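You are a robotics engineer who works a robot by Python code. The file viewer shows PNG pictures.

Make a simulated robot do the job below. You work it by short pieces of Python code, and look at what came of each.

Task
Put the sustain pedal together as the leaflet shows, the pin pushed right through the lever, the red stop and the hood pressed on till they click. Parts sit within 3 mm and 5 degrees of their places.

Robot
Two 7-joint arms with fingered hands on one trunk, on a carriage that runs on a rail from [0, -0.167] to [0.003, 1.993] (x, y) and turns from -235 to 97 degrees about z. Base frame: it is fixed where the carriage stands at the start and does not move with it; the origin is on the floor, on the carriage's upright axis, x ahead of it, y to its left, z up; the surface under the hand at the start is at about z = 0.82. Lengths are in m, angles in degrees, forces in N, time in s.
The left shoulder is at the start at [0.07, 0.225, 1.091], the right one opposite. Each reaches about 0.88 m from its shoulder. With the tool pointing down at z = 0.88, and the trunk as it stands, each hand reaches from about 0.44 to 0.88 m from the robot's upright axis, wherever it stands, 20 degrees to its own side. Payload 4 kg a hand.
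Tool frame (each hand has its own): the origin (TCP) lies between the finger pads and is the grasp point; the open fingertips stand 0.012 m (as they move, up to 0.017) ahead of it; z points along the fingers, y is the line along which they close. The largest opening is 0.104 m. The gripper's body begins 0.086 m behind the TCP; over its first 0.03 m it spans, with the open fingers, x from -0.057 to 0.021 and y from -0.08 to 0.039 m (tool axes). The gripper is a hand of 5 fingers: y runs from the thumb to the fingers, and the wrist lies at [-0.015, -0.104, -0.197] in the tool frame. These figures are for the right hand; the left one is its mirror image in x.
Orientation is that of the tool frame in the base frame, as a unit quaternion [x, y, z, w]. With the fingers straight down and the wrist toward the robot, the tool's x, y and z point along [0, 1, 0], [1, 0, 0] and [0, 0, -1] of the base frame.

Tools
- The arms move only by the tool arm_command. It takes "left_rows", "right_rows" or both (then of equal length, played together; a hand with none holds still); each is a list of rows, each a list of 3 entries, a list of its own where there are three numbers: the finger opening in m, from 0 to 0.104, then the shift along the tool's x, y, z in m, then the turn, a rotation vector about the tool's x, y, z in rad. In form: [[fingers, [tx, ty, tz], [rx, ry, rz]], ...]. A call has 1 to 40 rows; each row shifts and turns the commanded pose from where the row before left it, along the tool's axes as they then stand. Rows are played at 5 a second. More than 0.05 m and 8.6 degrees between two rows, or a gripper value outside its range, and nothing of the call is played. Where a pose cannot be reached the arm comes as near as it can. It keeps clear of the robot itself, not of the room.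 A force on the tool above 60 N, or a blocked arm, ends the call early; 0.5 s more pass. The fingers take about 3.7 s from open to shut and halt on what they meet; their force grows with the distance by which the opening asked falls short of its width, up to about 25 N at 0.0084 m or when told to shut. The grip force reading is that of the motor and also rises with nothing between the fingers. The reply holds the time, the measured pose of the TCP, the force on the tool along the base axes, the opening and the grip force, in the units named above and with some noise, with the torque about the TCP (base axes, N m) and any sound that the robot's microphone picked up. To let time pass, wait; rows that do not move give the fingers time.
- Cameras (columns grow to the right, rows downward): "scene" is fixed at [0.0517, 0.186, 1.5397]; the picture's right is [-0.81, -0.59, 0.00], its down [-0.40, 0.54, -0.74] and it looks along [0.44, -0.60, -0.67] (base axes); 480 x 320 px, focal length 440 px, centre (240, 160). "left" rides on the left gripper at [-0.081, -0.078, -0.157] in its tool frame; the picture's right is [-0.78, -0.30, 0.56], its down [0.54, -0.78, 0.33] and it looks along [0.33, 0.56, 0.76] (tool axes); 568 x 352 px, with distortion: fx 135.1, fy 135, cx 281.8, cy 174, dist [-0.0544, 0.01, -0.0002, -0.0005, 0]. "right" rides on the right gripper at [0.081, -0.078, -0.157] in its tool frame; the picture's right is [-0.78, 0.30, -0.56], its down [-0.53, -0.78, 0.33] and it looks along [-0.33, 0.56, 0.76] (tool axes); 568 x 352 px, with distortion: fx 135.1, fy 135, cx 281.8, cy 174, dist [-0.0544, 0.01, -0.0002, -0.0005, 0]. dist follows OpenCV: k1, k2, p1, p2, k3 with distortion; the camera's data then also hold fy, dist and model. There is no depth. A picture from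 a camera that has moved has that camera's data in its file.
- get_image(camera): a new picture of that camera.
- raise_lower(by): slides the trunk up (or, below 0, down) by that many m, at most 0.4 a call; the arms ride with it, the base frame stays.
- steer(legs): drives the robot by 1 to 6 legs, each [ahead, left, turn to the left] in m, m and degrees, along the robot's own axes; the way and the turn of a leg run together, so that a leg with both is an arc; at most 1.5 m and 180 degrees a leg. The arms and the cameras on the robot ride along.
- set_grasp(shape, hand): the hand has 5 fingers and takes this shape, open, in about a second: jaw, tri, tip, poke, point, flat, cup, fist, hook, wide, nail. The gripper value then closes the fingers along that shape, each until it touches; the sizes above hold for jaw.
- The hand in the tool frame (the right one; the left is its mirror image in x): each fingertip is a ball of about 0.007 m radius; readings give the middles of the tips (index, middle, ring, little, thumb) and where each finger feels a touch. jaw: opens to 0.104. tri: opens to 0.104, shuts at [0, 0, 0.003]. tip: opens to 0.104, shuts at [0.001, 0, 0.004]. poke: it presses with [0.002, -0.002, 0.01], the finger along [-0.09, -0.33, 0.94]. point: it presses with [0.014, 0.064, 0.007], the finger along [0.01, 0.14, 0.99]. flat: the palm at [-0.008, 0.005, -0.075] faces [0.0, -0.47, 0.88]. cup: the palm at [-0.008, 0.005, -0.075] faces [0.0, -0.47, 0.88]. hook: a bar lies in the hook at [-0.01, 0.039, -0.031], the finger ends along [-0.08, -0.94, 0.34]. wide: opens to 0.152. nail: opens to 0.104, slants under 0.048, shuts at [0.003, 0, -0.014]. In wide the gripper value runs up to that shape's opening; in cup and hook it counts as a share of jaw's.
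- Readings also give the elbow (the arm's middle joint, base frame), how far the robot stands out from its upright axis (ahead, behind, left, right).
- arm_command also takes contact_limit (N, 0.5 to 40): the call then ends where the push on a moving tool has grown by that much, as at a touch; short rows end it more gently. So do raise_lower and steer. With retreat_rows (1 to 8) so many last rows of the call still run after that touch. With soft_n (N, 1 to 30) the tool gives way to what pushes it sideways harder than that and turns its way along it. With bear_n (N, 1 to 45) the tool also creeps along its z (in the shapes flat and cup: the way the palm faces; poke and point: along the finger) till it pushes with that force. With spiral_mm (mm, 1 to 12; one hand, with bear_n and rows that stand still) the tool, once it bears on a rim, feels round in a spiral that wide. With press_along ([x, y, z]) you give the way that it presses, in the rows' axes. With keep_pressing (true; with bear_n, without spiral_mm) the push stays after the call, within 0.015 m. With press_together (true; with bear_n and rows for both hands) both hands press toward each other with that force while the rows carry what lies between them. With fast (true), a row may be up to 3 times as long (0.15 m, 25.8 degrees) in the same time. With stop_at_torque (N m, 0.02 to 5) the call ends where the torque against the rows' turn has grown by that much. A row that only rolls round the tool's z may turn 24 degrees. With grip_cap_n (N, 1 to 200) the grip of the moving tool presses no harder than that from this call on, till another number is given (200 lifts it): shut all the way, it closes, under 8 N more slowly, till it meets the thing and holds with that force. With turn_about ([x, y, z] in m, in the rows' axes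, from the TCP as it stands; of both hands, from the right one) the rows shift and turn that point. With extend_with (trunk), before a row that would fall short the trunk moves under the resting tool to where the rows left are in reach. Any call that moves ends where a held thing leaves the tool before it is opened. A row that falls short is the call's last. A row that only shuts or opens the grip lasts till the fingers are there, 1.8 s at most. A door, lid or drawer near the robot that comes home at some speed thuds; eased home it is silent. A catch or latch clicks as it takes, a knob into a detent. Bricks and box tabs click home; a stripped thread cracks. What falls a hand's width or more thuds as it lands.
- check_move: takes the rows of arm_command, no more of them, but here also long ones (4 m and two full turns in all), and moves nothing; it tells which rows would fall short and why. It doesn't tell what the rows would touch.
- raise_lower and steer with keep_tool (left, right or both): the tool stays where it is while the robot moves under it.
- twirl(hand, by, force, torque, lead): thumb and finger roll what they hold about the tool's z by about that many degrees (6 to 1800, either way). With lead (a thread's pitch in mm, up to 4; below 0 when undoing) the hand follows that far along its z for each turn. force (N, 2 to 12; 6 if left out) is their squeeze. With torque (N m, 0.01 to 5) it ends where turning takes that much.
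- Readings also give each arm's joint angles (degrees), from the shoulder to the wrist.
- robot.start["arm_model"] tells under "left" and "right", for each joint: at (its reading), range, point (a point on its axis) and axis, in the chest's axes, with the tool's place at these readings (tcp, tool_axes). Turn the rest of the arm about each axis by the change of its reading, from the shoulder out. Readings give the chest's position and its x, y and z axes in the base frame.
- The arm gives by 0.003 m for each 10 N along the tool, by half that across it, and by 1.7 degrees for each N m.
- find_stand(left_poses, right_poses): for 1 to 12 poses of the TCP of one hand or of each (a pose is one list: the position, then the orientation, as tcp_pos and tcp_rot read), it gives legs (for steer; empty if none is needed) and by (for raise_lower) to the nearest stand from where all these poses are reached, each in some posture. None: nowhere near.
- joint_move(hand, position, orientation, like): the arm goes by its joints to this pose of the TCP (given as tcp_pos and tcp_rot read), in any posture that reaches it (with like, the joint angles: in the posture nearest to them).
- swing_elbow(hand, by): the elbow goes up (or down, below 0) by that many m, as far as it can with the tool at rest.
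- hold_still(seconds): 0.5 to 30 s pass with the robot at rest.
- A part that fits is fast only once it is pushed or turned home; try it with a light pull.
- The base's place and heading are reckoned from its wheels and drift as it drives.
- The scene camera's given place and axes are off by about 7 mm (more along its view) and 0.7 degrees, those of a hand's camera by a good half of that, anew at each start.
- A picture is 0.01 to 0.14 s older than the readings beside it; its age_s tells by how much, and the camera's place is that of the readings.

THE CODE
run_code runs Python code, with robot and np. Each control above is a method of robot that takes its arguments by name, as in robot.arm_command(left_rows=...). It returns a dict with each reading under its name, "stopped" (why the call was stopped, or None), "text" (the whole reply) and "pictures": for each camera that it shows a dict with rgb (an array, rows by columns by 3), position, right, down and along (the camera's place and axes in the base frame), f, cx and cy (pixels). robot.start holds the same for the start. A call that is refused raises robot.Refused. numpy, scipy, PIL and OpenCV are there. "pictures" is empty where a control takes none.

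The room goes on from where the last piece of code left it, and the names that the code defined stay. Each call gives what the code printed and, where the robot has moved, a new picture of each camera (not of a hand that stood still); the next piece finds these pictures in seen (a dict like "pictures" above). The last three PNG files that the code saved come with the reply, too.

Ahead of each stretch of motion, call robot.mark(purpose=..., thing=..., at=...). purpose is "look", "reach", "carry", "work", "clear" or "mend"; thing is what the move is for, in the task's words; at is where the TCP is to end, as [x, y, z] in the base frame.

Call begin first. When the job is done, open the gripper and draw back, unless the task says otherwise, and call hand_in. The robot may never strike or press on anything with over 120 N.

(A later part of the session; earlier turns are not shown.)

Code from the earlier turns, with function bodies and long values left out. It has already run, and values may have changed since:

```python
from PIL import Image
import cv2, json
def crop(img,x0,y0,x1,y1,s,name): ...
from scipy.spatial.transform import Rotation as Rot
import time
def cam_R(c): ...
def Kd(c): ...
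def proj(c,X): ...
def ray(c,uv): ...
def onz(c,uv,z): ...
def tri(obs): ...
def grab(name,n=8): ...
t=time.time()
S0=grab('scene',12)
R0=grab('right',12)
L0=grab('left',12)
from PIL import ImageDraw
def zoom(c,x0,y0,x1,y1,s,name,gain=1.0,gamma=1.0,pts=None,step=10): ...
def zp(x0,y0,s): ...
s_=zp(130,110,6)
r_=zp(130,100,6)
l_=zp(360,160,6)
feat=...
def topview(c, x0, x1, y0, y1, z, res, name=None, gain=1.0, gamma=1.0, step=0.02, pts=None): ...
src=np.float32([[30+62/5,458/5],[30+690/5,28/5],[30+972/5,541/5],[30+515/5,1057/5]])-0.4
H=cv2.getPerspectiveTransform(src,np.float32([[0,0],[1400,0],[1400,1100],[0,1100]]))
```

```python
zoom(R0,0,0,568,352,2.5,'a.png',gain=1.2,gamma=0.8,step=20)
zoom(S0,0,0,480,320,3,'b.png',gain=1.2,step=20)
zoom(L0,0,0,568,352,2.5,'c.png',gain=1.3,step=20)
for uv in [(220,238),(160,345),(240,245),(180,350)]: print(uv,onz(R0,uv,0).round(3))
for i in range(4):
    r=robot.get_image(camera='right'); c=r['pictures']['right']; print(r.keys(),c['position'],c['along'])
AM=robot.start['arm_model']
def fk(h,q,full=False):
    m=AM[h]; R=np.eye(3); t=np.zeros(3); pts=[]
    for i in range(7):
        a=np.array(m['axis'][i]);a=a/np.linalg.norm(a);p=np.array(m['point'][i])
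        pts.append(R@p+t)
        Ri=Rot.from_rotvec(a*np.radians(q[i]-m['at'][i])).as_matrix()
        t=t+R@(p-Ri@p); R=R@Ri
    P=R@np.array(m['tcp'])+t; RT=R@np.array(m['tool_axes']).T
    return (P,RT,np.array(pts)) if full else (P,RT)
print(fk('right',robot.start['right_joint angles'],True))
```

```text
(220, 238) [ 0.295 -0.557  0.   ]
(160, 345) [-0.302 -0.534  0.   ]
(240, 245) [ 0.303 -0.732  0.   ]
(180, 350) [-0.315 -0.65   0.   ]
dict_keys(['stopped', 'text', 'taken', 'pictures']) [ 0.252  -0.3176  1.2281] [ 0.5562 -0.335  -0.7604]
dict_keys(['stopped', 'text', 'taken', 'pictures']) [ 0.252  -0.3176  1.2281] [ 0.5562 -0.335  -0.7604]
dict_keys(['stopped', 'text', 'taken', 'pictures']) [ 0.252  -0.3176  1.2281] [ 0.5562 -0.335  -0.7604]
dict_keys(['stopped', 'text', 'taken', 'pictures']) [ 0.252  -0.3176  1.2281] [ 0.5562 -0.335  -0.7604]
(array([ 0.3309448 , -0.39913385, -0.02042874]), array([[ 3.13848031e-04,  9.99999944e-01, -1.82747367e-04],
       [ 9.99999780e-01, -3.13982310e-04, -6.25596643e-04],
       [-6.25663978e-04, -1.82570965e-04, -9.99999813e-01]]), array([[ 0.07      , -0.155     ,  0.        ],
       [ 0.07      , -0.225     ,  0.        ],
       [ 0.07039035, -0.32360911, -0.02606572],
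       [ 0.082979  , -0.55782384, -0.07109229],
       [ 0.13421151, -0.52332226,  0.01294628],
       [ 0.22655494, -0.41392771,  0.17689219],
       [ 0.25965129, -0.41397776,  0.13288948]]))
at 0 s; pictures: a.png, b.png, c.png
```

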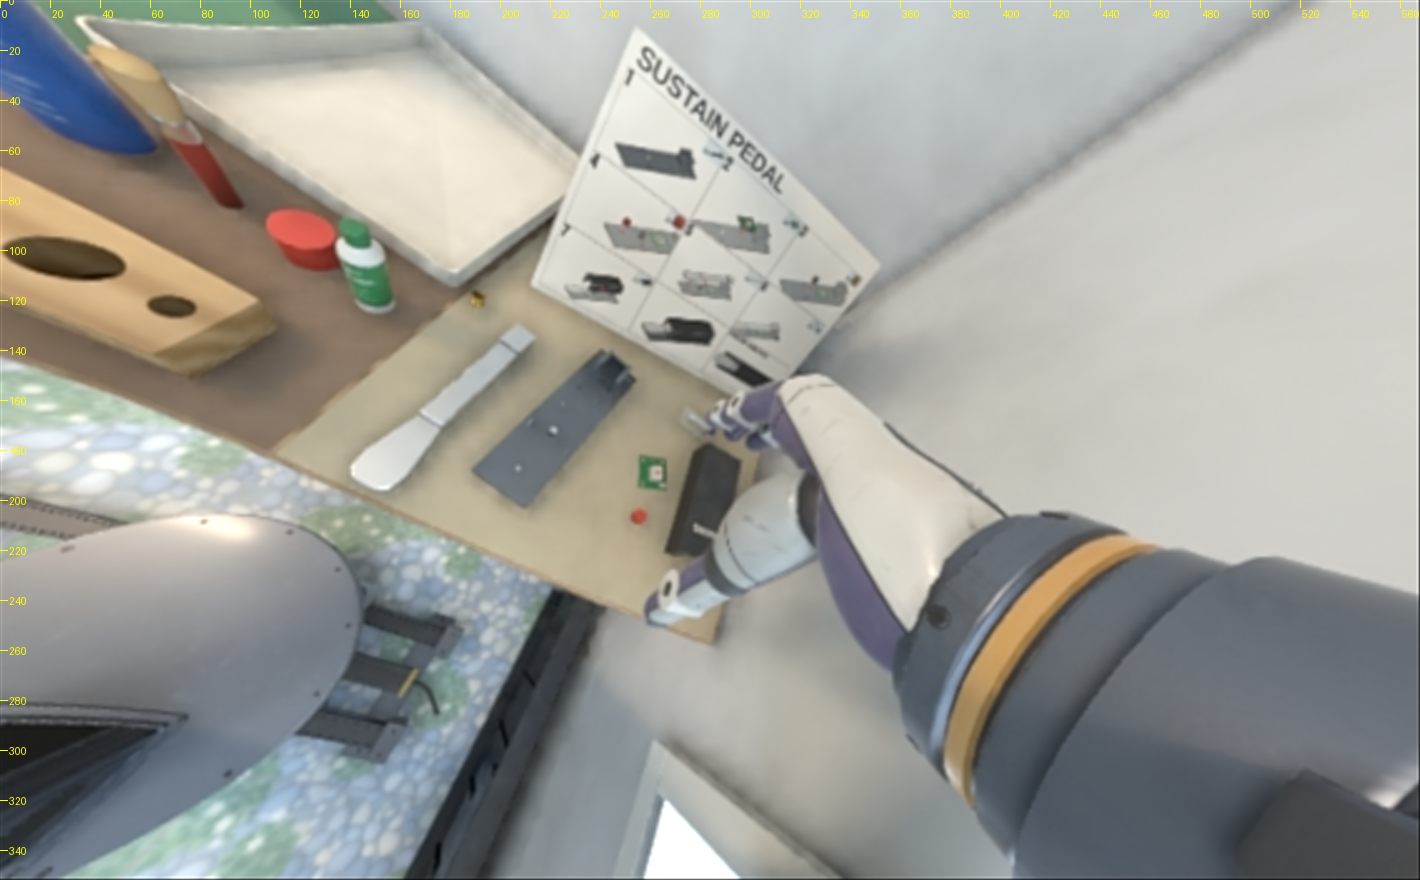

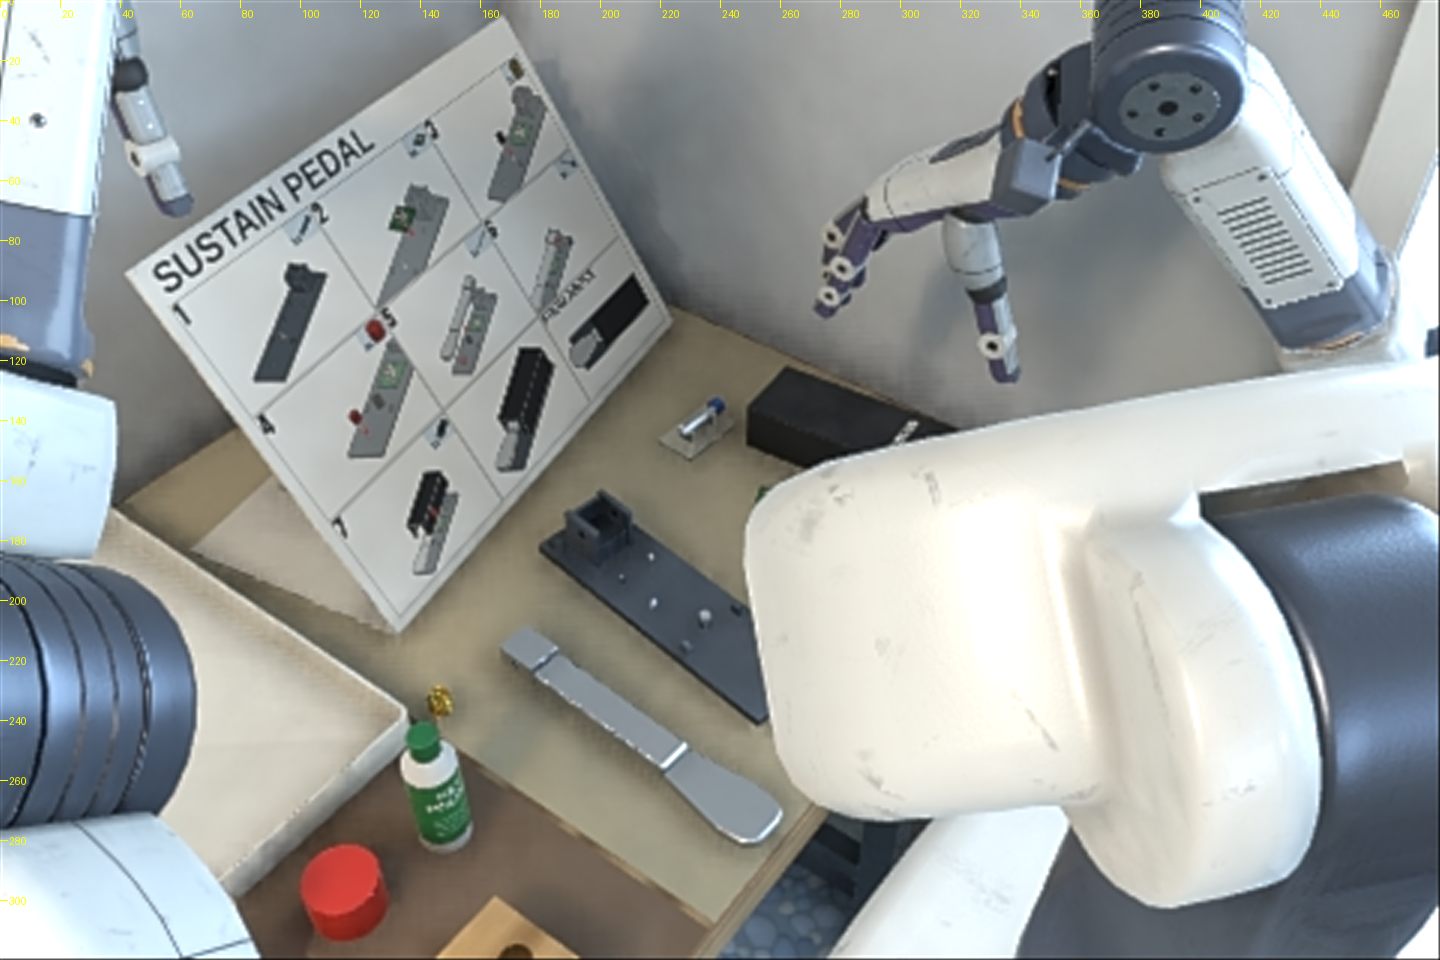

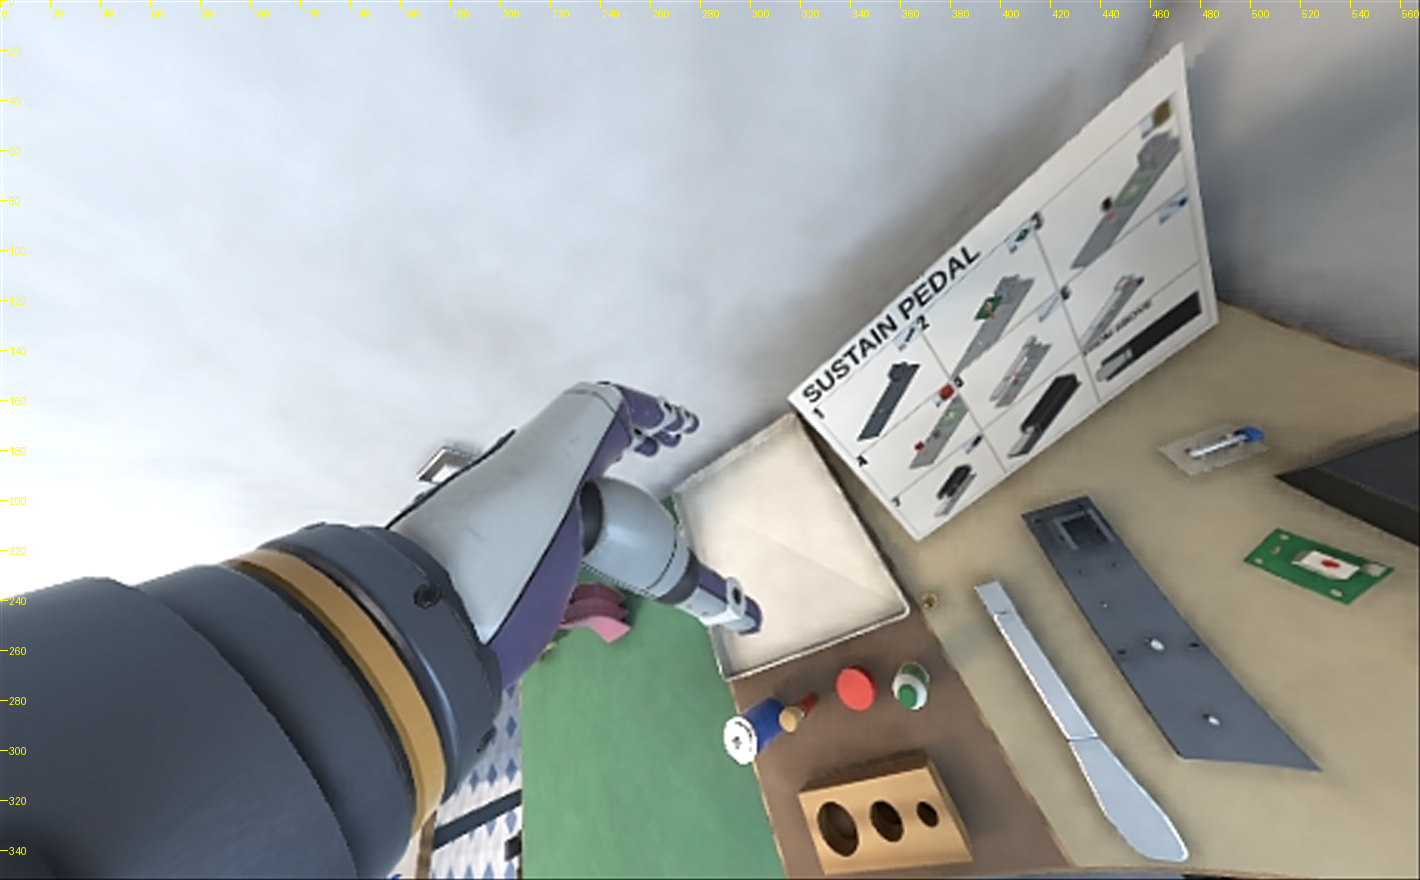

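```python
a_=zp(0,0,2.5); b_=zp(0,0,3)
for k,o in {'bottletop':[(R0,a_(352,228)),(L0,a_(908,696)),(S0,b_(423,737))],'redcap':[(R0,a_(302,228)),(L0,a_(856,690))],'brush':[(R0,a_(105,52)),(L0,a_(789,720))],
 'leafTL':[(R0,a_(637,28)),(L0,a_(787,399)),(S0,b_(125,273))],'leafTR':[(R0,a_(880,265)),(L0,a_(1181,42)),(S0,b_(503,15))],'leafBR':[(L0,a_(1219,322)),(S0,b_(673,323))]}.items():
    X,e=tri(o); print(k,X.round(3),e)
print('table corner',onz(R0,a_(714,643),0.82),onz(R0,a_(758,470),0.82),onz(L0,a_(1400,365),0.82))
from scipy.optimize import least_squares
R_DOWN=np.array([[0,1,0],[1,0,0],[0,0,-1.]])
def Rh(psi,pitch=0,roll=0):
    # heading psi; pitch>0 : fingers point forward (wrist low/back), roll about tool y
    return Rot.from_euler('z',psi,degrees=True).as_matrix()@R_DOWN@Rot.from_euler('x',-pitch,degrees=True).as_matrix()@Rot.from_euler('y',roll,degrees=True).as_matrix()
def ik_all(h,P,R,chest=np.array([0,0,1.09]),yaw=0,n=25,seed=0):
    Rc=Rot.from_euler('z',yaw,degrees=True).as_matrix()
    Pc=Rc.T@(np.array(P)-chest); Rt=Rc.T@R
    rg=np.array(AM[h]['range']); rs=np.random.RandomState(seed); out=[]
    def f(q):
        p,r=fk(h,q); return np.r_[(p-Pc)*1000,Rot.from_matrix(r@Rt.T).as_rotvec()*200]
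    for i in range(n):
        s=least_squares(f,rs.uniform(rg[:,0]+1,rg[:,1]-1),bounds=(rg[:,0],rg[:,1]),max_nfev=40)
        if s.cost<0.5:
            q=s.x; m=min((q-rg[:,0]).min(),(rg[:,1]-q).min()); out.append((round(m,1),q.round(0),(Rc@fk(h,q,True)[2][3]+chest).round(2)))
    return sorted(out,key=lambda x:-x[0])
ST=dict(robot.start)
def pose(h): return np.array(ST[h+'_tcp_pos'],float),Rot.from_quat(ST[h+'_tcp_rot']).as_matrix()
def longrows(h,wps,w=0.05):
    p,R=pose(h); rows=[]
    for P,R2 in wps:
        rows.append([w,(R.T@(np.array(P)-p)).tolist(),Rot.from_matrix(R.T@R2).as_rotvec().tolist()]); p=np.array(P);R=R2
    return rows
W=[([0.444,-0.441,0.90],Rh(22)),([0.444,-0.441,0.835],Rh(22)),([0.473,-0.315,0.85],Rh(-8.5)),([0.381,-0.447,0.835],Rh(0)),([0.363,-0.298,0.84],Rh(0)),([0.553,-0.49,0.85],Rh(0)),([0.535,-0.35,0.86],Rh(-8.5)),([0.44,-0.53,0.92],Rh(-85)),([0.44,-0.53,0.85],Rh(-85)),([0.49,-0.32,0.92],Rh(-98.5)),([0.49,-0.32,0.85],Rh(-98.5))]
print(robot.check_move(right_rows=longrows('right',W))['text'])
W=[([0.52,-0.145,0.95],Rh(0)),([0.52,-0.145,0.835],Rh(0)),([0.42,-0.305,0.9],Rh(-40)),([0.42,-0.305,0.84],Rh(-40)),([0.41,-0.205,0.9],Rh(-93)),([0.41,-0.205,0.835],Rh(-93)),([0.44,-0.31,0.86],Rh(-98.5))]
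print(robot.check_move(left_rows=longrows('left',W))['text'])
```

```text
bottletop [ 0.452 -0.083  0.923] [np.float64(5.9), np.float64(1.7), np.float64(6.1)]
redcap [ 0.459 -0.013  0.852] [np.float64(1.7), np.float64(1.7)]
brush [0.459 0.06  0.92 ] [np.float64(1.5), np.float64(1.5)]
leafTL [ 0.739 -0.147  1.087] [np.float64(5.7), np.float64(5.2), np.float64(8.0)]
leafTR [ 0.813 -0.556  1.087] [np.float64(4.8), np.float64(4.8), np.float64(9.5)]
leafBR [ 0.658 -0.57   0.847] [np.float64(2.9), np.float64(2.9)]
table corner [ 0.28436812 -0.61396599  0.82      ] [ 0.55348551 -0.61426499  0.82      ] [ 0.56525104 -0.60733142  0.82      ]
right hand would fall short: row 5 (row 5: joint 4 at its end (1 is at the shoulder); short by 0.048 m and 0.0 degrees; another posture of the arm reaches the last pose; with extend_with the robot looks for a place from which the rows are in reach)
right fingertips at the last pose, as now bent (base frame): [[0.488, -0.378, 0.847], [0.471, -0.377, 0.846], [0.455, -0.374, 0.85], [0.44, -0.37, 0.869], [0.5, -0.262, 0.848]]
every row is in reach
left fingertips at the last pose, as now bent (base frame): [[0.426, -0.366, 0.857], [0.443, -0.37, 0.856], [0.459, -0.374, 0.86], [0.474, -0.373, 0.879], [0.449, -0.252, 0.858]]
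at 0 s; pictures: scene
```

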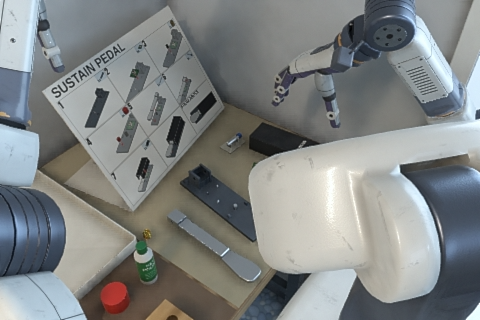

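```python
t=time.time()
for nm,h,P,psis in [('boardpick','right',[0.444,-0.441,0.83],[22,112,-68]),('boardplace','right',[0.473,-0.315,0.84],[-8.5,81.5,-98.5]),('stoppick','right',[0.381,-0.447,0.83],[0,30,60]),('stopplace','right',[0.363,-0.298,0.835],[30,45,60,80,-60]),
   ('pinins','right',[0.535,-0.35,0.86],[-8.5]),('hoodpick','right',[0.44,-0.53,0.85],[-85]),('hoodplace','right',[0.49,-0.32,0.85],[-98.5]),
   ('springpick','left',[0.52,-0.145,0.83],[0,-30]),('springplace','left',[0.42,-0.305,0.84],[-10,-40]),('leverpick','left',[0.41,-0.205,0.83],[-93]),('leverplace','left',[0.44,-0.31,0.86],[-98.5]),('leverpickR','right',[0.41,-0.205,0.83],[87]),('leverplaceR','right',[0.44,-0.31,0.86],[81.5])]:
    for psi in psis:
        o=ik_all(h,P,Rh(psi),n=10)
        print(nm,psi,len(o),o[0] if o else None)
print(time.time()-t)
```

```text
boardpick 22 5 (np.float64(4.0), array([  14.,   24.,   36.,  114.,   46., -111.,  -34.]), array([ 0.16, -0.38,  0.8 ]))
boardpick 112 4 (np.float64(16.5), array([  60.,   73.,  -61.,   80.,  117.,  -99., -104.]), array([ 0.18, -0.54,  1.04]))
boardpick -68 4 (np.float64(14.4), array([  52.,   78.,  -60.,  123., -135.,  101.,  -71.]), array([ 0.14, -0.55,  1.04]))
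boardplace -8.5 5 (np.float64(13.9), array([-36., 125.,  12., 130.,  45., -43.,  98.]), array([ 0.2 , -0.5 ,  1.24]))
boardplace 81.5 1 (np.float64(2.4), array([  98.,  -21.,  108.,  101.,  -82., -108., -160.]), array([ 0.39, -0.12,  1.13]))
boardplace -98.5 5 (np.float64(1.8), array([  94.,   50., -104.,  111.,   75., -113.,  158.]), array([ 0.3 , -0.47,  1.1 ]))
stoppick 0 3 (np.float64(15.0), array([ -5., 130., -41., 129.,  -5., -11., 124.]), array([ 0.1 , -0.49,  1.3 ]))
stoppick 30 4 (np.float64(11.1), array([ -17.,  136.,  -40.,  119., -127.,  -23., -135.]), array([ 0.15, -0.47,  1.31]))
stoppick 60 3 (np.float64(5.2), array([ 107.,    4.,  115.,  107.,  -91.,  -96., -167.]), array([ 0.39, -0.27,  1.18]))
stopplace 30 6 (np.float64(2.9), array([ 118.,  -20.,  129.,  141.,  -64.,  -84., -152.]), array([ 0.36, -0.13,  1.23]))
stopplace 45 4 (np.float64(7.9), array([  -4.,   34.,   25.,  136.,   69., -102.,  -22.]), array([ 0.07, -0.42,  0.81]))
stopplace 60 6 (np.float64(13.1), array([  -3.,   41.,   21.,  131.,   79., -100.,  -33.]), array([ 0.08, -0.45,  0.84]))
stopplace 80 1 (np.float64(19.9), array([ 79.,  90., -90., 124., -65.,  57., 123.]), array([ 0.09, -0.57,  1.09]))
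stopplace -60 0 None
pinins -8.5 5 (np.float64(27.5), array([ 45.,  69., -42., 116.,  51., -76.,  50.]), array([ 0.18, -0.54,  1.  ]))
hoodpick -85 7 (np.float64(22.9), array([ -29.,  124.,   -1.,  112., -107.,   68.,  -52.]), array([ 0.18, -0.51,  1.25]))
hoodplace -98.5 7 (np.float64(2.8), array([  97.,   49., -106.,  108.,   76., -112.,  155.]), array([ 0.31, -0.47,  1.11]))
springpick 0 6 (np.float64(20.5), array([  83.,   -3.,  -93.,   89., -134.,   89.,  -87.]), array([0.41, 0.19, 1.05]))
springpick -30 4 (np.float64(28.4), array([  76.,    6.,  -85.,   94., -136.,   75., -120.]), array([0.4 , 0.24, 1.01]))
springplace -10 0 None
springplace -40 5 (np.float64(3.6), array([  80.,  -19.,  -90.,   79., -133.,   73., -117.]), array([0.38, 0.09, 1.03]))
leverpick -93 0 None
leverplace -98.5 1 (np.float64(4.2), array([ 78., -19., -79.,  60.,  87., -62., -24.]), array([0.38, 0.1 , 1.03]))
leverpickR 87 3 (np.float64(24.0), array([  95.,   70., -107.,  120.,  -67.,   50.,  131.]), array([ 0.2 , -0.54,  1.09]))
leverplaceR 81.5 2 (np.float64(0.3), array([ -34.,  144.,   -8.,  109., -164.,  -42., -121.]), array([ 0.24, -0.43,  1.31]))
14.489727020263672
at 0 s; pictures: none, as the robot has not moved
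```

```python
def az(c,uv): 
    r=ray(c,uv); return np.asarray(c['position'])[:2], r[:2]/np.linalg.norm(r[:2])
L=[az(R0,a_(1290,0)),az(R0,a_(900,268)),az(L0,a_(1137,5)),az(S0,b_(490,3))]
print(L)
A=sum(np.eye(2)-np.outer(r,r) for o,r in L); b=sum((np.eye(2)-np.outer(r,r))@o for o,r in L); print('room corner',np.linalg.solve(A,b))
def rv(a,t): return Rot.from_rotvec(np.asarray(a)*t).as_matrix()
def unit(v): v=np.asarray(v,float); return v/np.linalg.norm(v)
def sp1(w,u,v):
    u=u-w*(w@u);v=v-w*(w@v); return np.arctan2(w@np.cross(u,v),u@v)
def dec3(R,w1,w2,w3):
    u=w3;v=R@w3;d=w1@w2;al=(d*(w2@u)-w1@v)/(d*d-1);be=(d*(w1@v)-w2@u)/(d*d-1);cr=np.cross(w1,w2)
    g2=(1-al*al-be*be-2*al*be*d)/(cr@cr)
    if g2<0: return []
    out=[]
    for s in (1,-1):
        z=al*w1+be*w2+s*np.sqrt(g2)*cr; t2=sp1(w2,u,z); t1=sp1(w1,z,v)
        R3=(rv(w1,t1)@rv(w2,t2)).T@R; x=unit(np.cross(w3,w2)); out.append(np.degrees([t1,t2,sp1(w3,x,R3@x)]))
    return out
from scipy.optimize import brentq
def manifold(h,P,R,chest=np.array([0,0,1.09]),yaw=0,dphi=10):
    m=AM[h];ax=[unit(a) for a in m['axis']];pt=np.array(m['point']);at=np.array(m['at']);rg=np.array(m['range'])
    Rc=rv([0,0,1],np.radians(yaw));Pc=Rc.T@(np.array(P)-chest);Rt=Rc.T@R
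    R0_=np.array(m['tool_axes']).T; Rd=Rt@R0_.T; S=pt[1];E=pt[3];W0=pt[5]
    W=Pc+Rd@(W0-np.array(m['tcp'])); D=np.linalg.norm(W-S)
    g=lambda q4:np.linalg.norm(E+rv(ax[3],np.radians(q4-at[3]))@(W0-E)-S)-D
    try: q4=brentq(g,12,175)
    except Exception: return []
    R4=rv(ax[3],np.radians(q4-at[3]));W1=E+R4@(W0-E);n=unit(W-S)
    Ra=Rot.align_vectors([n],[unit(W1-S)])[0].as_matrix();out=[]
    for phi in np.arange(0,360,dphi):
        Rs=rv(n,np.radians(phi))@Ra
        for a in dec3(Rs,*ax[:3]):
            for b in dec3((Rs@R4).T@Rd,*ax[4:]):
                q=(at+np.r_[a,q4-at[3],b]+180)%360-180; mg=min((q-rg[:,0]).min(),(rg[:,1]-q).min())
                if mg>-8: out.append((round(float(mg),1),q.round(0),(Rc@(S+Rs@(E-S))+chest).round(2)))
    return sorted(out,key=lambda x:-x[0])
JOBS=[('boardpick','right',[0.444,-0.441,0.83],22),('boardplace','right',[0.473,-0.315,0.84],-8.5),('stoppick','right',[0.381,-0.447,0.83],10),('stopplace','right',[0.363,-0.298,0.835],20),
   ('pinpick','right',[0.553,-0.49,0.85],0),('pinins','right',[0.535,-0.35,0.86],-8.5),('hoodpick','right',[0.44,-0.53,0.85],-85),('hoodplace','right',[0.49,-0.32,0.85],-98.5),('hoodpickL','left',[0.44,-0.53,0.85],-85),('hoodplaceL','left',[0.49,-0.32,0.85],-98.5),
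   ('springpick','left',[0.52,-0.145,0.83],-10),('springplace','left',[0.42,-0.305,0.84],-40),('leverpick','left',[0.41,-0.205,0.83],-93),('leverplace','left',[0.44,-0.31,0.86],-98.5)]
for yaw,dz in [(0,0),(-25,0),(-35,0),(-35,0.08),(-45,0.0)]:
    print('== yaw',yaw,'dz',dz)
    for nm,h,P,psi in JOBS:
        o=[x for x in manifold(h,P,Rh(psi),np.array([0,0,1.09+dz]),yaw) if x[1][5]<0 and x[1][1]<90]
        print(nm,psi,sum(x[0]>0 for x in o),o[0] if o else None)
```

```text
[(array([ 0.252 , -0.3176]), array([ 0.90112325, -0.43356302])), (array([ 0.252 , -0.3176]), array([ 0.90609308, -0.4230784 ])), (array([ 0.5393, -0.1732]), array([ 0.63745348, -0.77048884])), (array([0.0517, 0.186 ]), array([ 0.7213677 , -0.69255227]))]
room corner [ 0.91214598 -0.63139466]
== yaw 0 dz 0
boardpick 22 19 (30.4, array([-24.,  69.,  28., 114.,  79., -64., -10.]), array([ 0.04, -0.55,  0.98]))
boardplace -8.5 14 (13.9, array([ 15.,  50.,  -8., 130.,  36., -94.,  41.]), array([ 0.14, -0.48,  0.88]))
stoppick 10 20 (18.2, array([-17.,  41.,  41., 126.,  62., -89.,  -9.]), array([ 0.01, -0.46,  0.85]))
stopplace 20 0 (-0.2, array([-15.,  46.,  21., 144.,  56., -87.,  10.]), array([ 0.03, -0.47,  0.86]))
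pinpick 0 27 (48.3, array([ 72.,  82., -77.,  96.,  77., -50.,  18.]), array([ 0.13, -0.56,  1.07]))
pinins -8.5 17 (27.5, array([ 107.,   73., -116.,  116.,   57.,  -59.,   63.]), array([ 0.18, -0.55,  1.12]))
hoodpick -85 18 (17.6, array([  97.,   84., -105.,  112.,   54.,  -97.,  114.]), array([ 0.13, -0.56,  1.09]))
hoodplace -98.5 5 (12.8, array([ 117.,   40., -134.,  107.,   89.,  -94.,  157.]), array([ 0.31, -0.43,  1.2 ]))
hoodpickL -85 0 None
hoodplaceL -98.5 0 (-2.1, array([ 83., -25., -87.,  40., 105., -59., -40.]), array([0.37, 0.06, 1.06]))
springpick -10 15 (23.5, array([ 79.,   1., -89.,  91.,  42., -85.,  82.]), array([0.4 , 0.21, 1.02]))
springplace -40 7 (3.5, array([ 81., -19., -91.,  79.,  49., -72.,  64.]), array([0.38, 0.09, 1.04]))
leverpick -93 15 (25.2, array([ 78.,   2., -88.,  91.,  81., -55.,  -5.]), array([0.4 , 0.22, 1.02]))
leverplace -98.5 9 (4.9, array([ 85., -18., -90.,  60., 100., -55., -25.]), array([0.39, 0.1 , 1.06]))
== yaw -25 dz 0
boardpick 22 17 (47.3, array([ 88.,  55., -98.,  97.,  92., -44.,  -8.]), array([ 0.04, -0.57,  1.08]))
boardplace -8.5 16 (33.8, array([  99.,   37., -111.,  110.,   55.,  -56.,   71.]), array([ 0.14, -0.52,  1.13]))
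stoppick 10 15 (32.0, array([ 29.,  44., -19., 112.,  58., -82.,  -2.]), array([-0.01, -0.5 ,  0.88]))
stopplace 20 13 (16.4, array([ 39.,  44., -41., 128.,  55., -80.,  16.]), array([ 0.03, -0.51,  0.9 ]))
pinpick 0 21 (60.0, array([ 79.,  39., -79.,  73.,  75., -55.,  10.]), array([ 0.13, -0.53,  1.04]))
pinins -8.5 17 (49.2, array([ 88.,  35., -93.,  95.,  60., -61.,  52.]), array([ 0.16, -0.52,  1.08]))
hoodpick -85 15 (27.4, array([ 101.,   40., -114.,   91.,   64.,  -88.,  114.]), array([ 0.13, -0.53,  1.13]))
hoodplace -98.5 6 (19.8, array([ 110.,    4., -127.,   82.,   95.,  -89.,  144.]), array([ 0.26, -0.38,  1.2 ]))
hoodpickL -85 0 None
hoodplaceL -98.5 15 (38.6, array([ 87.,  16., -93.,  79.,  96., -49., -14.]), array([0.49, 0.1 , 1.07]))
springpick -10 17 (29.9, array([ 100.,   29., -113.,  114.,   54.,  -79.,  109.]), array([0.5 , 0.18, 1.14]))
springplace -40 17 (32.5, array([ 87.,  10., -96., 102.,  49., -78.,  83.]), array([0.48, 0.06, 1.07]))
leverpick -93 16 (29.8, array([ 62.,  32., -69., 114.,  65., -68.,   8.]), array([0.47, 0.21, 0.95]))
leverplace -98.5 16 (40.5, array([ 83.,  17., -86.,  90.,  84., -55.,  -2.]), array([0.49, 0.11, 1.05]))
== yaw -35 dz 0
boardpick 22 17 (57.1, array([ 79.,  39., -84.,  87.,  89., -52., -12.]), array([ 0.04, -0.54,  1.04]))
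boardplace -8.5 16 (43.1, array([ 89.,  25., -98., 101.,  56., -60.,  61.]), array([ 0.12, -0.51,  1.08]))
stoppick 10 17 (40.4, array([  92.,   50., -104.,  104.,   81.,  -42.,   13.]), array([-0.02, -0.56,  1.09]))
stopplace 20 15 (24.6, array([ 50.,  34., -54., 119.,  56., -77.,  14.]), array([ 0.02, -0.5 ,  0.91]))
pinpick 0 18 (45.2, array([ 85.,  22., -89.,  60.,  85., -50.,   3.]), array([ 0.13, -0.5 ,  1.06]))
pinins -8.5 17 (42.5, array([ 87.,  20., -92.,  84.,  62., -59.,  46.]), array([ 0.14, -0.49,  1.07]))
hoodpick -85 17 (28.5, array([  97.,   25., -109.,   80.,   63.,  -86.,  109.]), array([ 0.11, -0.51,  1.12]))
hoodplace -98.5 8 (17.4, array([ 101.,   -6., -114.,   70.,   83.,  -97.,  136.]), array([ 0.23, -0.37,  1.15]))
hoodpickL -85 14 (14.0, array([ 86.,  -9., -92.,  44.,  86., -50.,   4.]), array([ 0.42, -0.11,  1.07]))
hoodplaceL -98.5 17 (54.0, array([ 85.,  31., -90.,  90.,  89., -50.,  -6.]), array([0.52, 0.1 , 1.06]))
springpick -10 13 (21.3, array([  89.,   45., -101.,  123.,   47.,  -90.,  106.]), array([0.52, 0.19, 1.08]))
springplace -40 18 (33.3, array([  94.,   21., -103.,  111.,   51.,  -77.,   93.]), array([0.51, 0.04, 1.11]))
leverpick -93 14 (21.3, array([ 52.,  43., -58., 123.,  62., -71.,  11.]), array([0.49, 0.2 , 0.94]))
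leverplace -98.5 16 (43.8, array([ 71.,  30., -71., 100.,  73., -65.,   3.]), array([0.51, 0.1 , 1.  ]))
== yaw -35 dz 0.08
boardpick 22 18 (59.4, array([ 65.,  36., -75.,  83.,  80., -51., -17.]), array([ 0.03, -0.53,  1.05]))
boardplace -8.5 17 (47.0, array([ 73.,  24., -91.,  97.,  43., -60.,  57.]), array([ 0.11, -0.5 ,  1.08]))
stoppick 10 17 (44.7, array([ 73.,  49., -92.,  99.,  70., -41.,  11.]), array([-0.02, -0.55,  1.1 ]))
stopplace 20 17 (28.9, array([ 34.,  30., -48., 115.,  46., -75.,   3.]), array([-0.01, -0.46,  0.93]))
pinpick 0 19 (43.1, array([ 79.,  20., -92.,  55.,  84., -43.,   1.]), array([ 0.13, -0.49,  1.11]))
pinins -8.5 16 (41.4, array([ 74.,  18., -86.,  81.,  51., -58.,  44.]), array([ 0.14, -0.48,  1.08]))
hoodpick -85 17 (34.4, array([  90.,   23., -112.,   77.,   59.,  -81.,  113.]), array([ 0.13, -0.5 ,  1.16]))
hoodplace -98.5 9 (16.0, array([  87.,   -5., -108.,   66.,   68.,  -99.,  136.]), array([ 0.23, -0.38,  1.14]))
hoodpickL -85 13 (11.5, array([ 76., -11., -86.,  38.,  76., -46.,  -0.]), array([ 0.4 , -0.11,  1.09]))
hoodplaceL -98.5 16 (52.6, array([ 72.,  30., -85.,  86.,  80., -49.,  -9.]), array([0.51, 0.1 , 1.08]))
springpick -10 16 (26.0, array([  76.,   44., -101.,  118.,   35.,  -87.,  107.]), array([0.52, 0.18, 1.1 ]))
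springplace -40 17 (37.2, array([  81.,   20., -103.,  107.,   39.,  -76.,   93.]), array([0.51, 0.04, 1.11]))
leverpick -93 16 (26.0, array([ 51.,  45., -70., 118.,  55., -57.,  11.]), array([0.48, 0.21, 1.01]))
leverplace -98.5 16 (46.8, array([ 59.,  28., -67.,  97.,  65., -62.,  -2.]), array([0.49, 0.11, 1.02]))
== yaw -45 dz 0.0
boardpick 22 16 (46.0, array([ 86.,  23., -95.,  75., 100., -47., -20.]), array([ 0.04, -0.52,  1.07]))
boardplace -8.5 16 (34.5, array([ 81.,  11., -88.,  91.,  54., -64.,  49.]), array([ 0.09, -0.48,  1.04]))
stoppick 10 17 (50.0, array([ 82.,  35., -90.,  94.,  80., -49.,   5.]), array([-0.03, -0.54,  1.05]))
stopplace 20 17 (33.3, array([ 57.,  23., -62., 111.,  58., -75.,  10.]), array([ 0.  , -0.48,  0.92]))
pinpick 0 17 (25.5, array([ 87.,   3., -92.,  40.,  95., -49.,  -9.]), array([ 0.13, -0.45,  1.07]))
pinins -8.5 16 (27.4, array([ 86.,   4., -90.,  72.,  65., -58.,  37.]), array([ 0.13, -0.45,  1.07]))
hoodpick -85 16 (30.6, array([  99.,    8., -113.,   68.,   70.,  -80.,  105.]), array([ 0.11, -0.47,  1.13]))
hoodplace -98.5 6 (5.7, array([  86.,  -17.,  -93.,   56.,   58., -108.,  123.]), array([ 0.2 , -0.35,  1.07]))
hoodpickL -85 17 (32.1, array([ 86.,   9., -91.,  62.,  77., -51.,  17.]), array([ 0.47, -0.11,  1.07]))
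hoodplaceL -98.5 16 (43.9, array([ 61.,  41., -57., 100.,  73., -69.,  -4.]), array([0.53, 0.09, 0.97]))
springpick -10 11 (13.4, array([  66.,   60.,  -76.,  131.,   40., -100.,  100.]), array([0.53, 0.19, 1.02]))
springplace -40 17 (24.7, array([ 83.,  35., -92., 119.,  45., -88.,  91.]), array([0.54, 0.03, 1.05]))
leverpick -93 12 (13.4, array([ 35.,  51., -39., 131.,  60., -75.,  11.]), array([0.49, 0.19, 0.92]))
leverplace -98.5 14 (34.4, array([ 54.,  38., -48., 110.,  65., -77.,   3.]), array([0.51, 0.08, 0.94]))
at 0 s; pictures: none, as the robot has not moved
```

```python
LOG=[]
def upd(r,show=True,hs=('left','right')):
    ST.update({k:v for k,v in r.items() if k!='pictures'}); LOG.append({k:v for k,v in r.items() if k!='pictures'})
    if show: print(r['text'])
    return r
robot.mark(purpose='reach',thing='switch board',at=[0.444,-0.441,0.90])
r=upd(robot.steer(legs=[[0,0.04,0],[0,0,-25]],keep_tool='both'))
```

```text
time: 1.2
left_tcp_pos: [0.6174, -0.0933, 1.228]
left_tcp_rot: [0.707, 0.707, 0.0, 0.0]
left_force: [-0.9, -0.4, 0.1]
left_ft_torque: [0.02, -0.01, 0.01]
left_width: 0.1037
left_finger_force: 0.0
left_shape: jaw
left_fingertips: [[-0.0065, 0.0573, 0.0027], [0.0108, 0.0586, 0.0039], [0.0279, 0.0605, -0.0002], [0.0429, 0.0567, -0.019], [-0.0003, -0.0594, 0.0012]]
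left_joint angles: [113.9, -18.9, -45.9, 34.0, 41.8, -103.3, 41.8]
left_elbow: [0.3533, 0.1207, 1.2325]
right_tcp_pos: [0.3301, -0.3984, 1.0703]
right_tcp_rot: [0.707, 0.707, 0.0, 0.0]
right_force: [0.6, 0.3, -0.2]
right_ft_torque: [0.02, -0.02, 0.05]
right_width: 0.1039
right_finger_force: 0.0
right_shape: jaw
right_fingertips: [[0.0061, 0.0589, 0.0026], [-0.011, 0.059, 0.0045], [-0.0284, 0.0596, -0.0002], [-0.0434, 0.0575, -0.0187], [-0.0008, -0.0592, 0.0018]]
right_joint angles: [1.0, 73.1, 55.0, 130.0, 90.7, -112.2, 27.9]
right_elbow: [0.0861, -0.532, 1.0083]
trunk travel left (down, up): [-0.586, 0.354]
robot x, y, heading: [0.0013, 0.0192, 0.1]
stands out: [0.694, 0.228, 2.192, 0.626]
chest position: [0.0003, 0.0207, 1.0909]
chest axes: [[1.0, -0.0001, -0.0001], [0.0001, 1.0, 0.0006], [0.0001, -0.0006, 1.0]]
cut short: leg 1
at 1 s; pictures: scene
```

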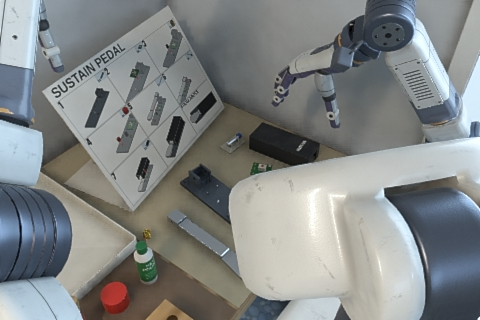

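```python
print(r['stopped'])
r=upd(robot.steer(legs=[[0,0,-27]],keep_tool='both')); print(r['stopped'])
```

```text
None
time: 5.7
left_tcp_pos: [0.6169, -0.0905, 1.2282]
left_tcp_rot: [0.706, 0.708, 0.001, 0.0]
left_force: [0.5, 0.2, 0.4]
left_ft_torque: [-0.04, -0.02, 0.0]
left_width: 0.1037
left_finger_force: 0.1
left_shape: jaw
left_fingertips: [[-0.0065, 0.0573, 0.0027], [0.0108, 0.0586, 0.0039], [0.0279, 0.0605, -0.0002], [0.0429, 0.0567, -0.019], [-0.0003, -0.0594, 0.0012]]
left_joint angles: [115.7, 25.2, -69.2, 73.7, 65.3, -115.4, 63.5]
left_elbow: [0.4742, 0.1766, 1.2349]
right_tcp_pos: [0.3317, -0.3969, 1.0705]
right_tcp_rot: [0.707, 0.707, -0.001, 0.001]
right_force: [-0.2, 0.3, -0.1]
right_ft_torque: [0.0, 0.05, -0.01]
right_width: 0.1039
right_finger_force: 0.1
right_shape: jaw
right_fingertips: [[0.0061, 0.0589, 0.0026], [-0.011, 0.059, 0.0045], [-0.0284, 0.0596, -0.0002], [-0.0434, 0.0575, -0.0187], [-0.0008, -0.0592, 0.0018]]
right_joint angles: [-24.2, 123.2, 43.6, 117.3, 108.9, -54.0, 23.9]
right_elbow: [-0.0806, -0.501, 1.2631]
trunk travel left (down, up): [-0.586, 0.354]
robot x, y, heading: [-0.0028, 0.0199, -27.0]
stands out: [0.669, 1.102, 2.012, 0.582]
chest position: [0.0002, 0.0212, 1.0909]
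chest axes: [[0.8916, -0.4528, 0.0], [0.4528, 0.8916, -0.0001], [0.0, 0.0, 1.0]]
None
at 6 s; pictures: scene
```

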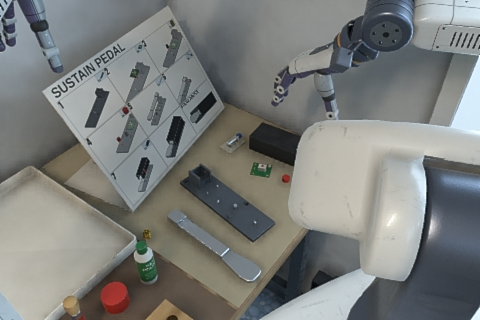

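```python
def snap(name,n=10):
    c=grab(name,n); del c['raw']; c['name']=name
    if name!='scene':
        c['tcp']=pose(name); c['tips']=np.array(ST[name+'_fingertips']); c['q']=ST[name+'_joint angles']; c['chest']=(ST['chest position'],ST['chest axes'])
    return c
S1=snap('scene',6);R1=snap('right',16);L1=snap('left',24)
print(R1['position'],R1['tcp'][0],L1['position'],L1['tcp'][0])
r=upd(robot.set_grasp(shape='nail',hand='right'))
zoom(S1,170,110,310,250,8,'a.png',gain=1.3)
```

```text
[ 0.2528 -0.3158  1.2273] [ 0.3317 -0.3969  1.0705] [ 0.5388 -0.1726  1.3852] [ 0.6169 -0.0905  1.2282]
time: 6.5
left_tcp_pos: [0.6168, -0.0908, 1.2281]
left_tcp_rot: [0.706, 0.708, 0.001, 0.0]
left_force: [-0.8, -0.4, 0.4]
left_ft_torque: [-0.04, 0.01, 0.0]
left_width: 0.1037
left_finger_force: 0.0
left_shape: jaw
left_fingertips: [[-0.0065, 0.0573, 0.0027], [0.0108, 0.0586, 0.0039], [0.0279, 0.0605, -0.0002], [0.0429, 0.0567, -0.019], [-0.0003, -0.0594, 0.0012]]
left_joint angles: [115.7, 25.2, -69.1, 73.6, 65.3, -115.4, 63.4]
left_elbow: [0.4753, 0.1757, 1.2318]
right_tcp_pos: [0.3315, -0.3969, 1.0706]
right_tcp_rot: [0.708, 0.706, -0.001, 0.001]
right_force: [0.6, -0.7, -0.7]
right_ft_torque: [0.01, -0.01, 0.01]
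right_width: 0.0979
right_finger_force: 0.0
right_shape: nail
right_fingertips: [[-0.0008, 0.0577, 0.0023], [-0.0091, -0.0037, -0.0457], [-0.0251, -0.0073, -0.0532], [-0.0365, -0.0091, -0.054], [-0.0008, -0.0592, 0.0018]]
right_joint angles: [-24.2, 123.1, 43.6, 117.3, 108.9, -54.0, 23.9]
right_elbow: [-0.0806, -0.501, 1.2631]
trunk travel left (down, up): [-0.586, 0.354]
robot x, y, heading: [-0.0028, 0.02, -27.0]
stands out: [0.669, 1.102, 2.012, 0.582]
chest position: [0.0001, 0.0211, 1.0909]
chest axes: [[0.8916, -0.4529, 0.0], [0.4529, 0.8916, 0.0], [0.0, 0.0, 1.0]]
at 7 s; pictures: scene, right, a.png
```

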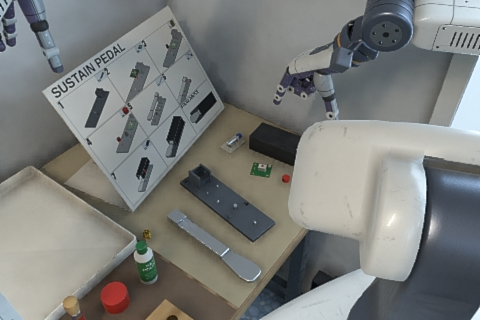

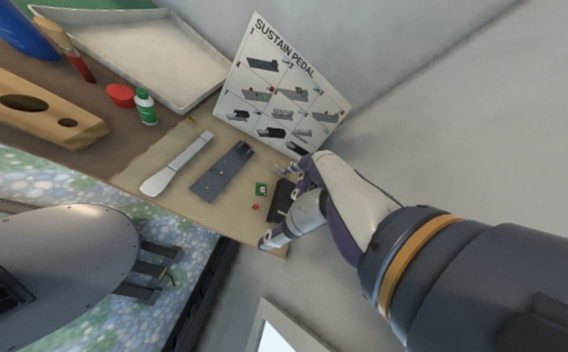

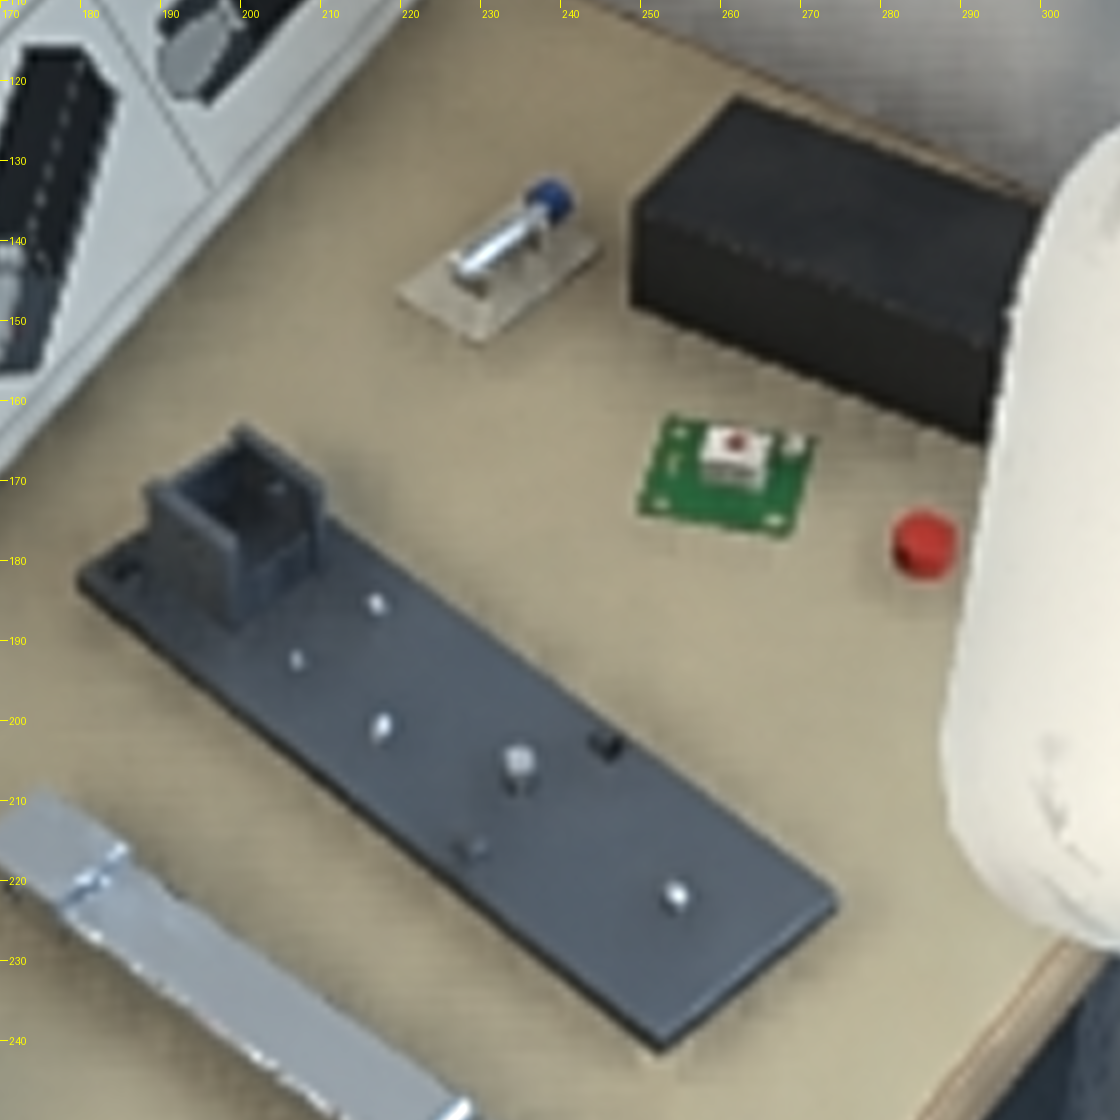

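```python
S2=snap('scene',6);R2=snap('right',16)
p,R=pose('right'); tips=np.array(ST['right_fingertips'])@R.T+p
zoom(S2,255,30,365,135,10,'a.png',gain=1.5,gamma=0.8,pts=proj(S2,tips))
zoom(R2,245,135,365,260,9,'b.png',gain=1.3,gamma=0.8,pts=proj(R2,tips))
print(proj(S2,tips),proj(R2,tips))
```

```text
[[278.60014157 104.54831625]
 [312.83366138  91.59727479]
 [319.68816332  84.45957363]
 [323.81683514  81.51103241]
 [335.59760233 127.44378868]] [[290.72792394 168.12855331]
 [307.37278745 196.70962604]
 [321.13783088 204.70355821]
 [327.93940923 210.38309918]
 [265.24000379 241.57815864]]
at 9 s; pictures: a.png, b.png
```

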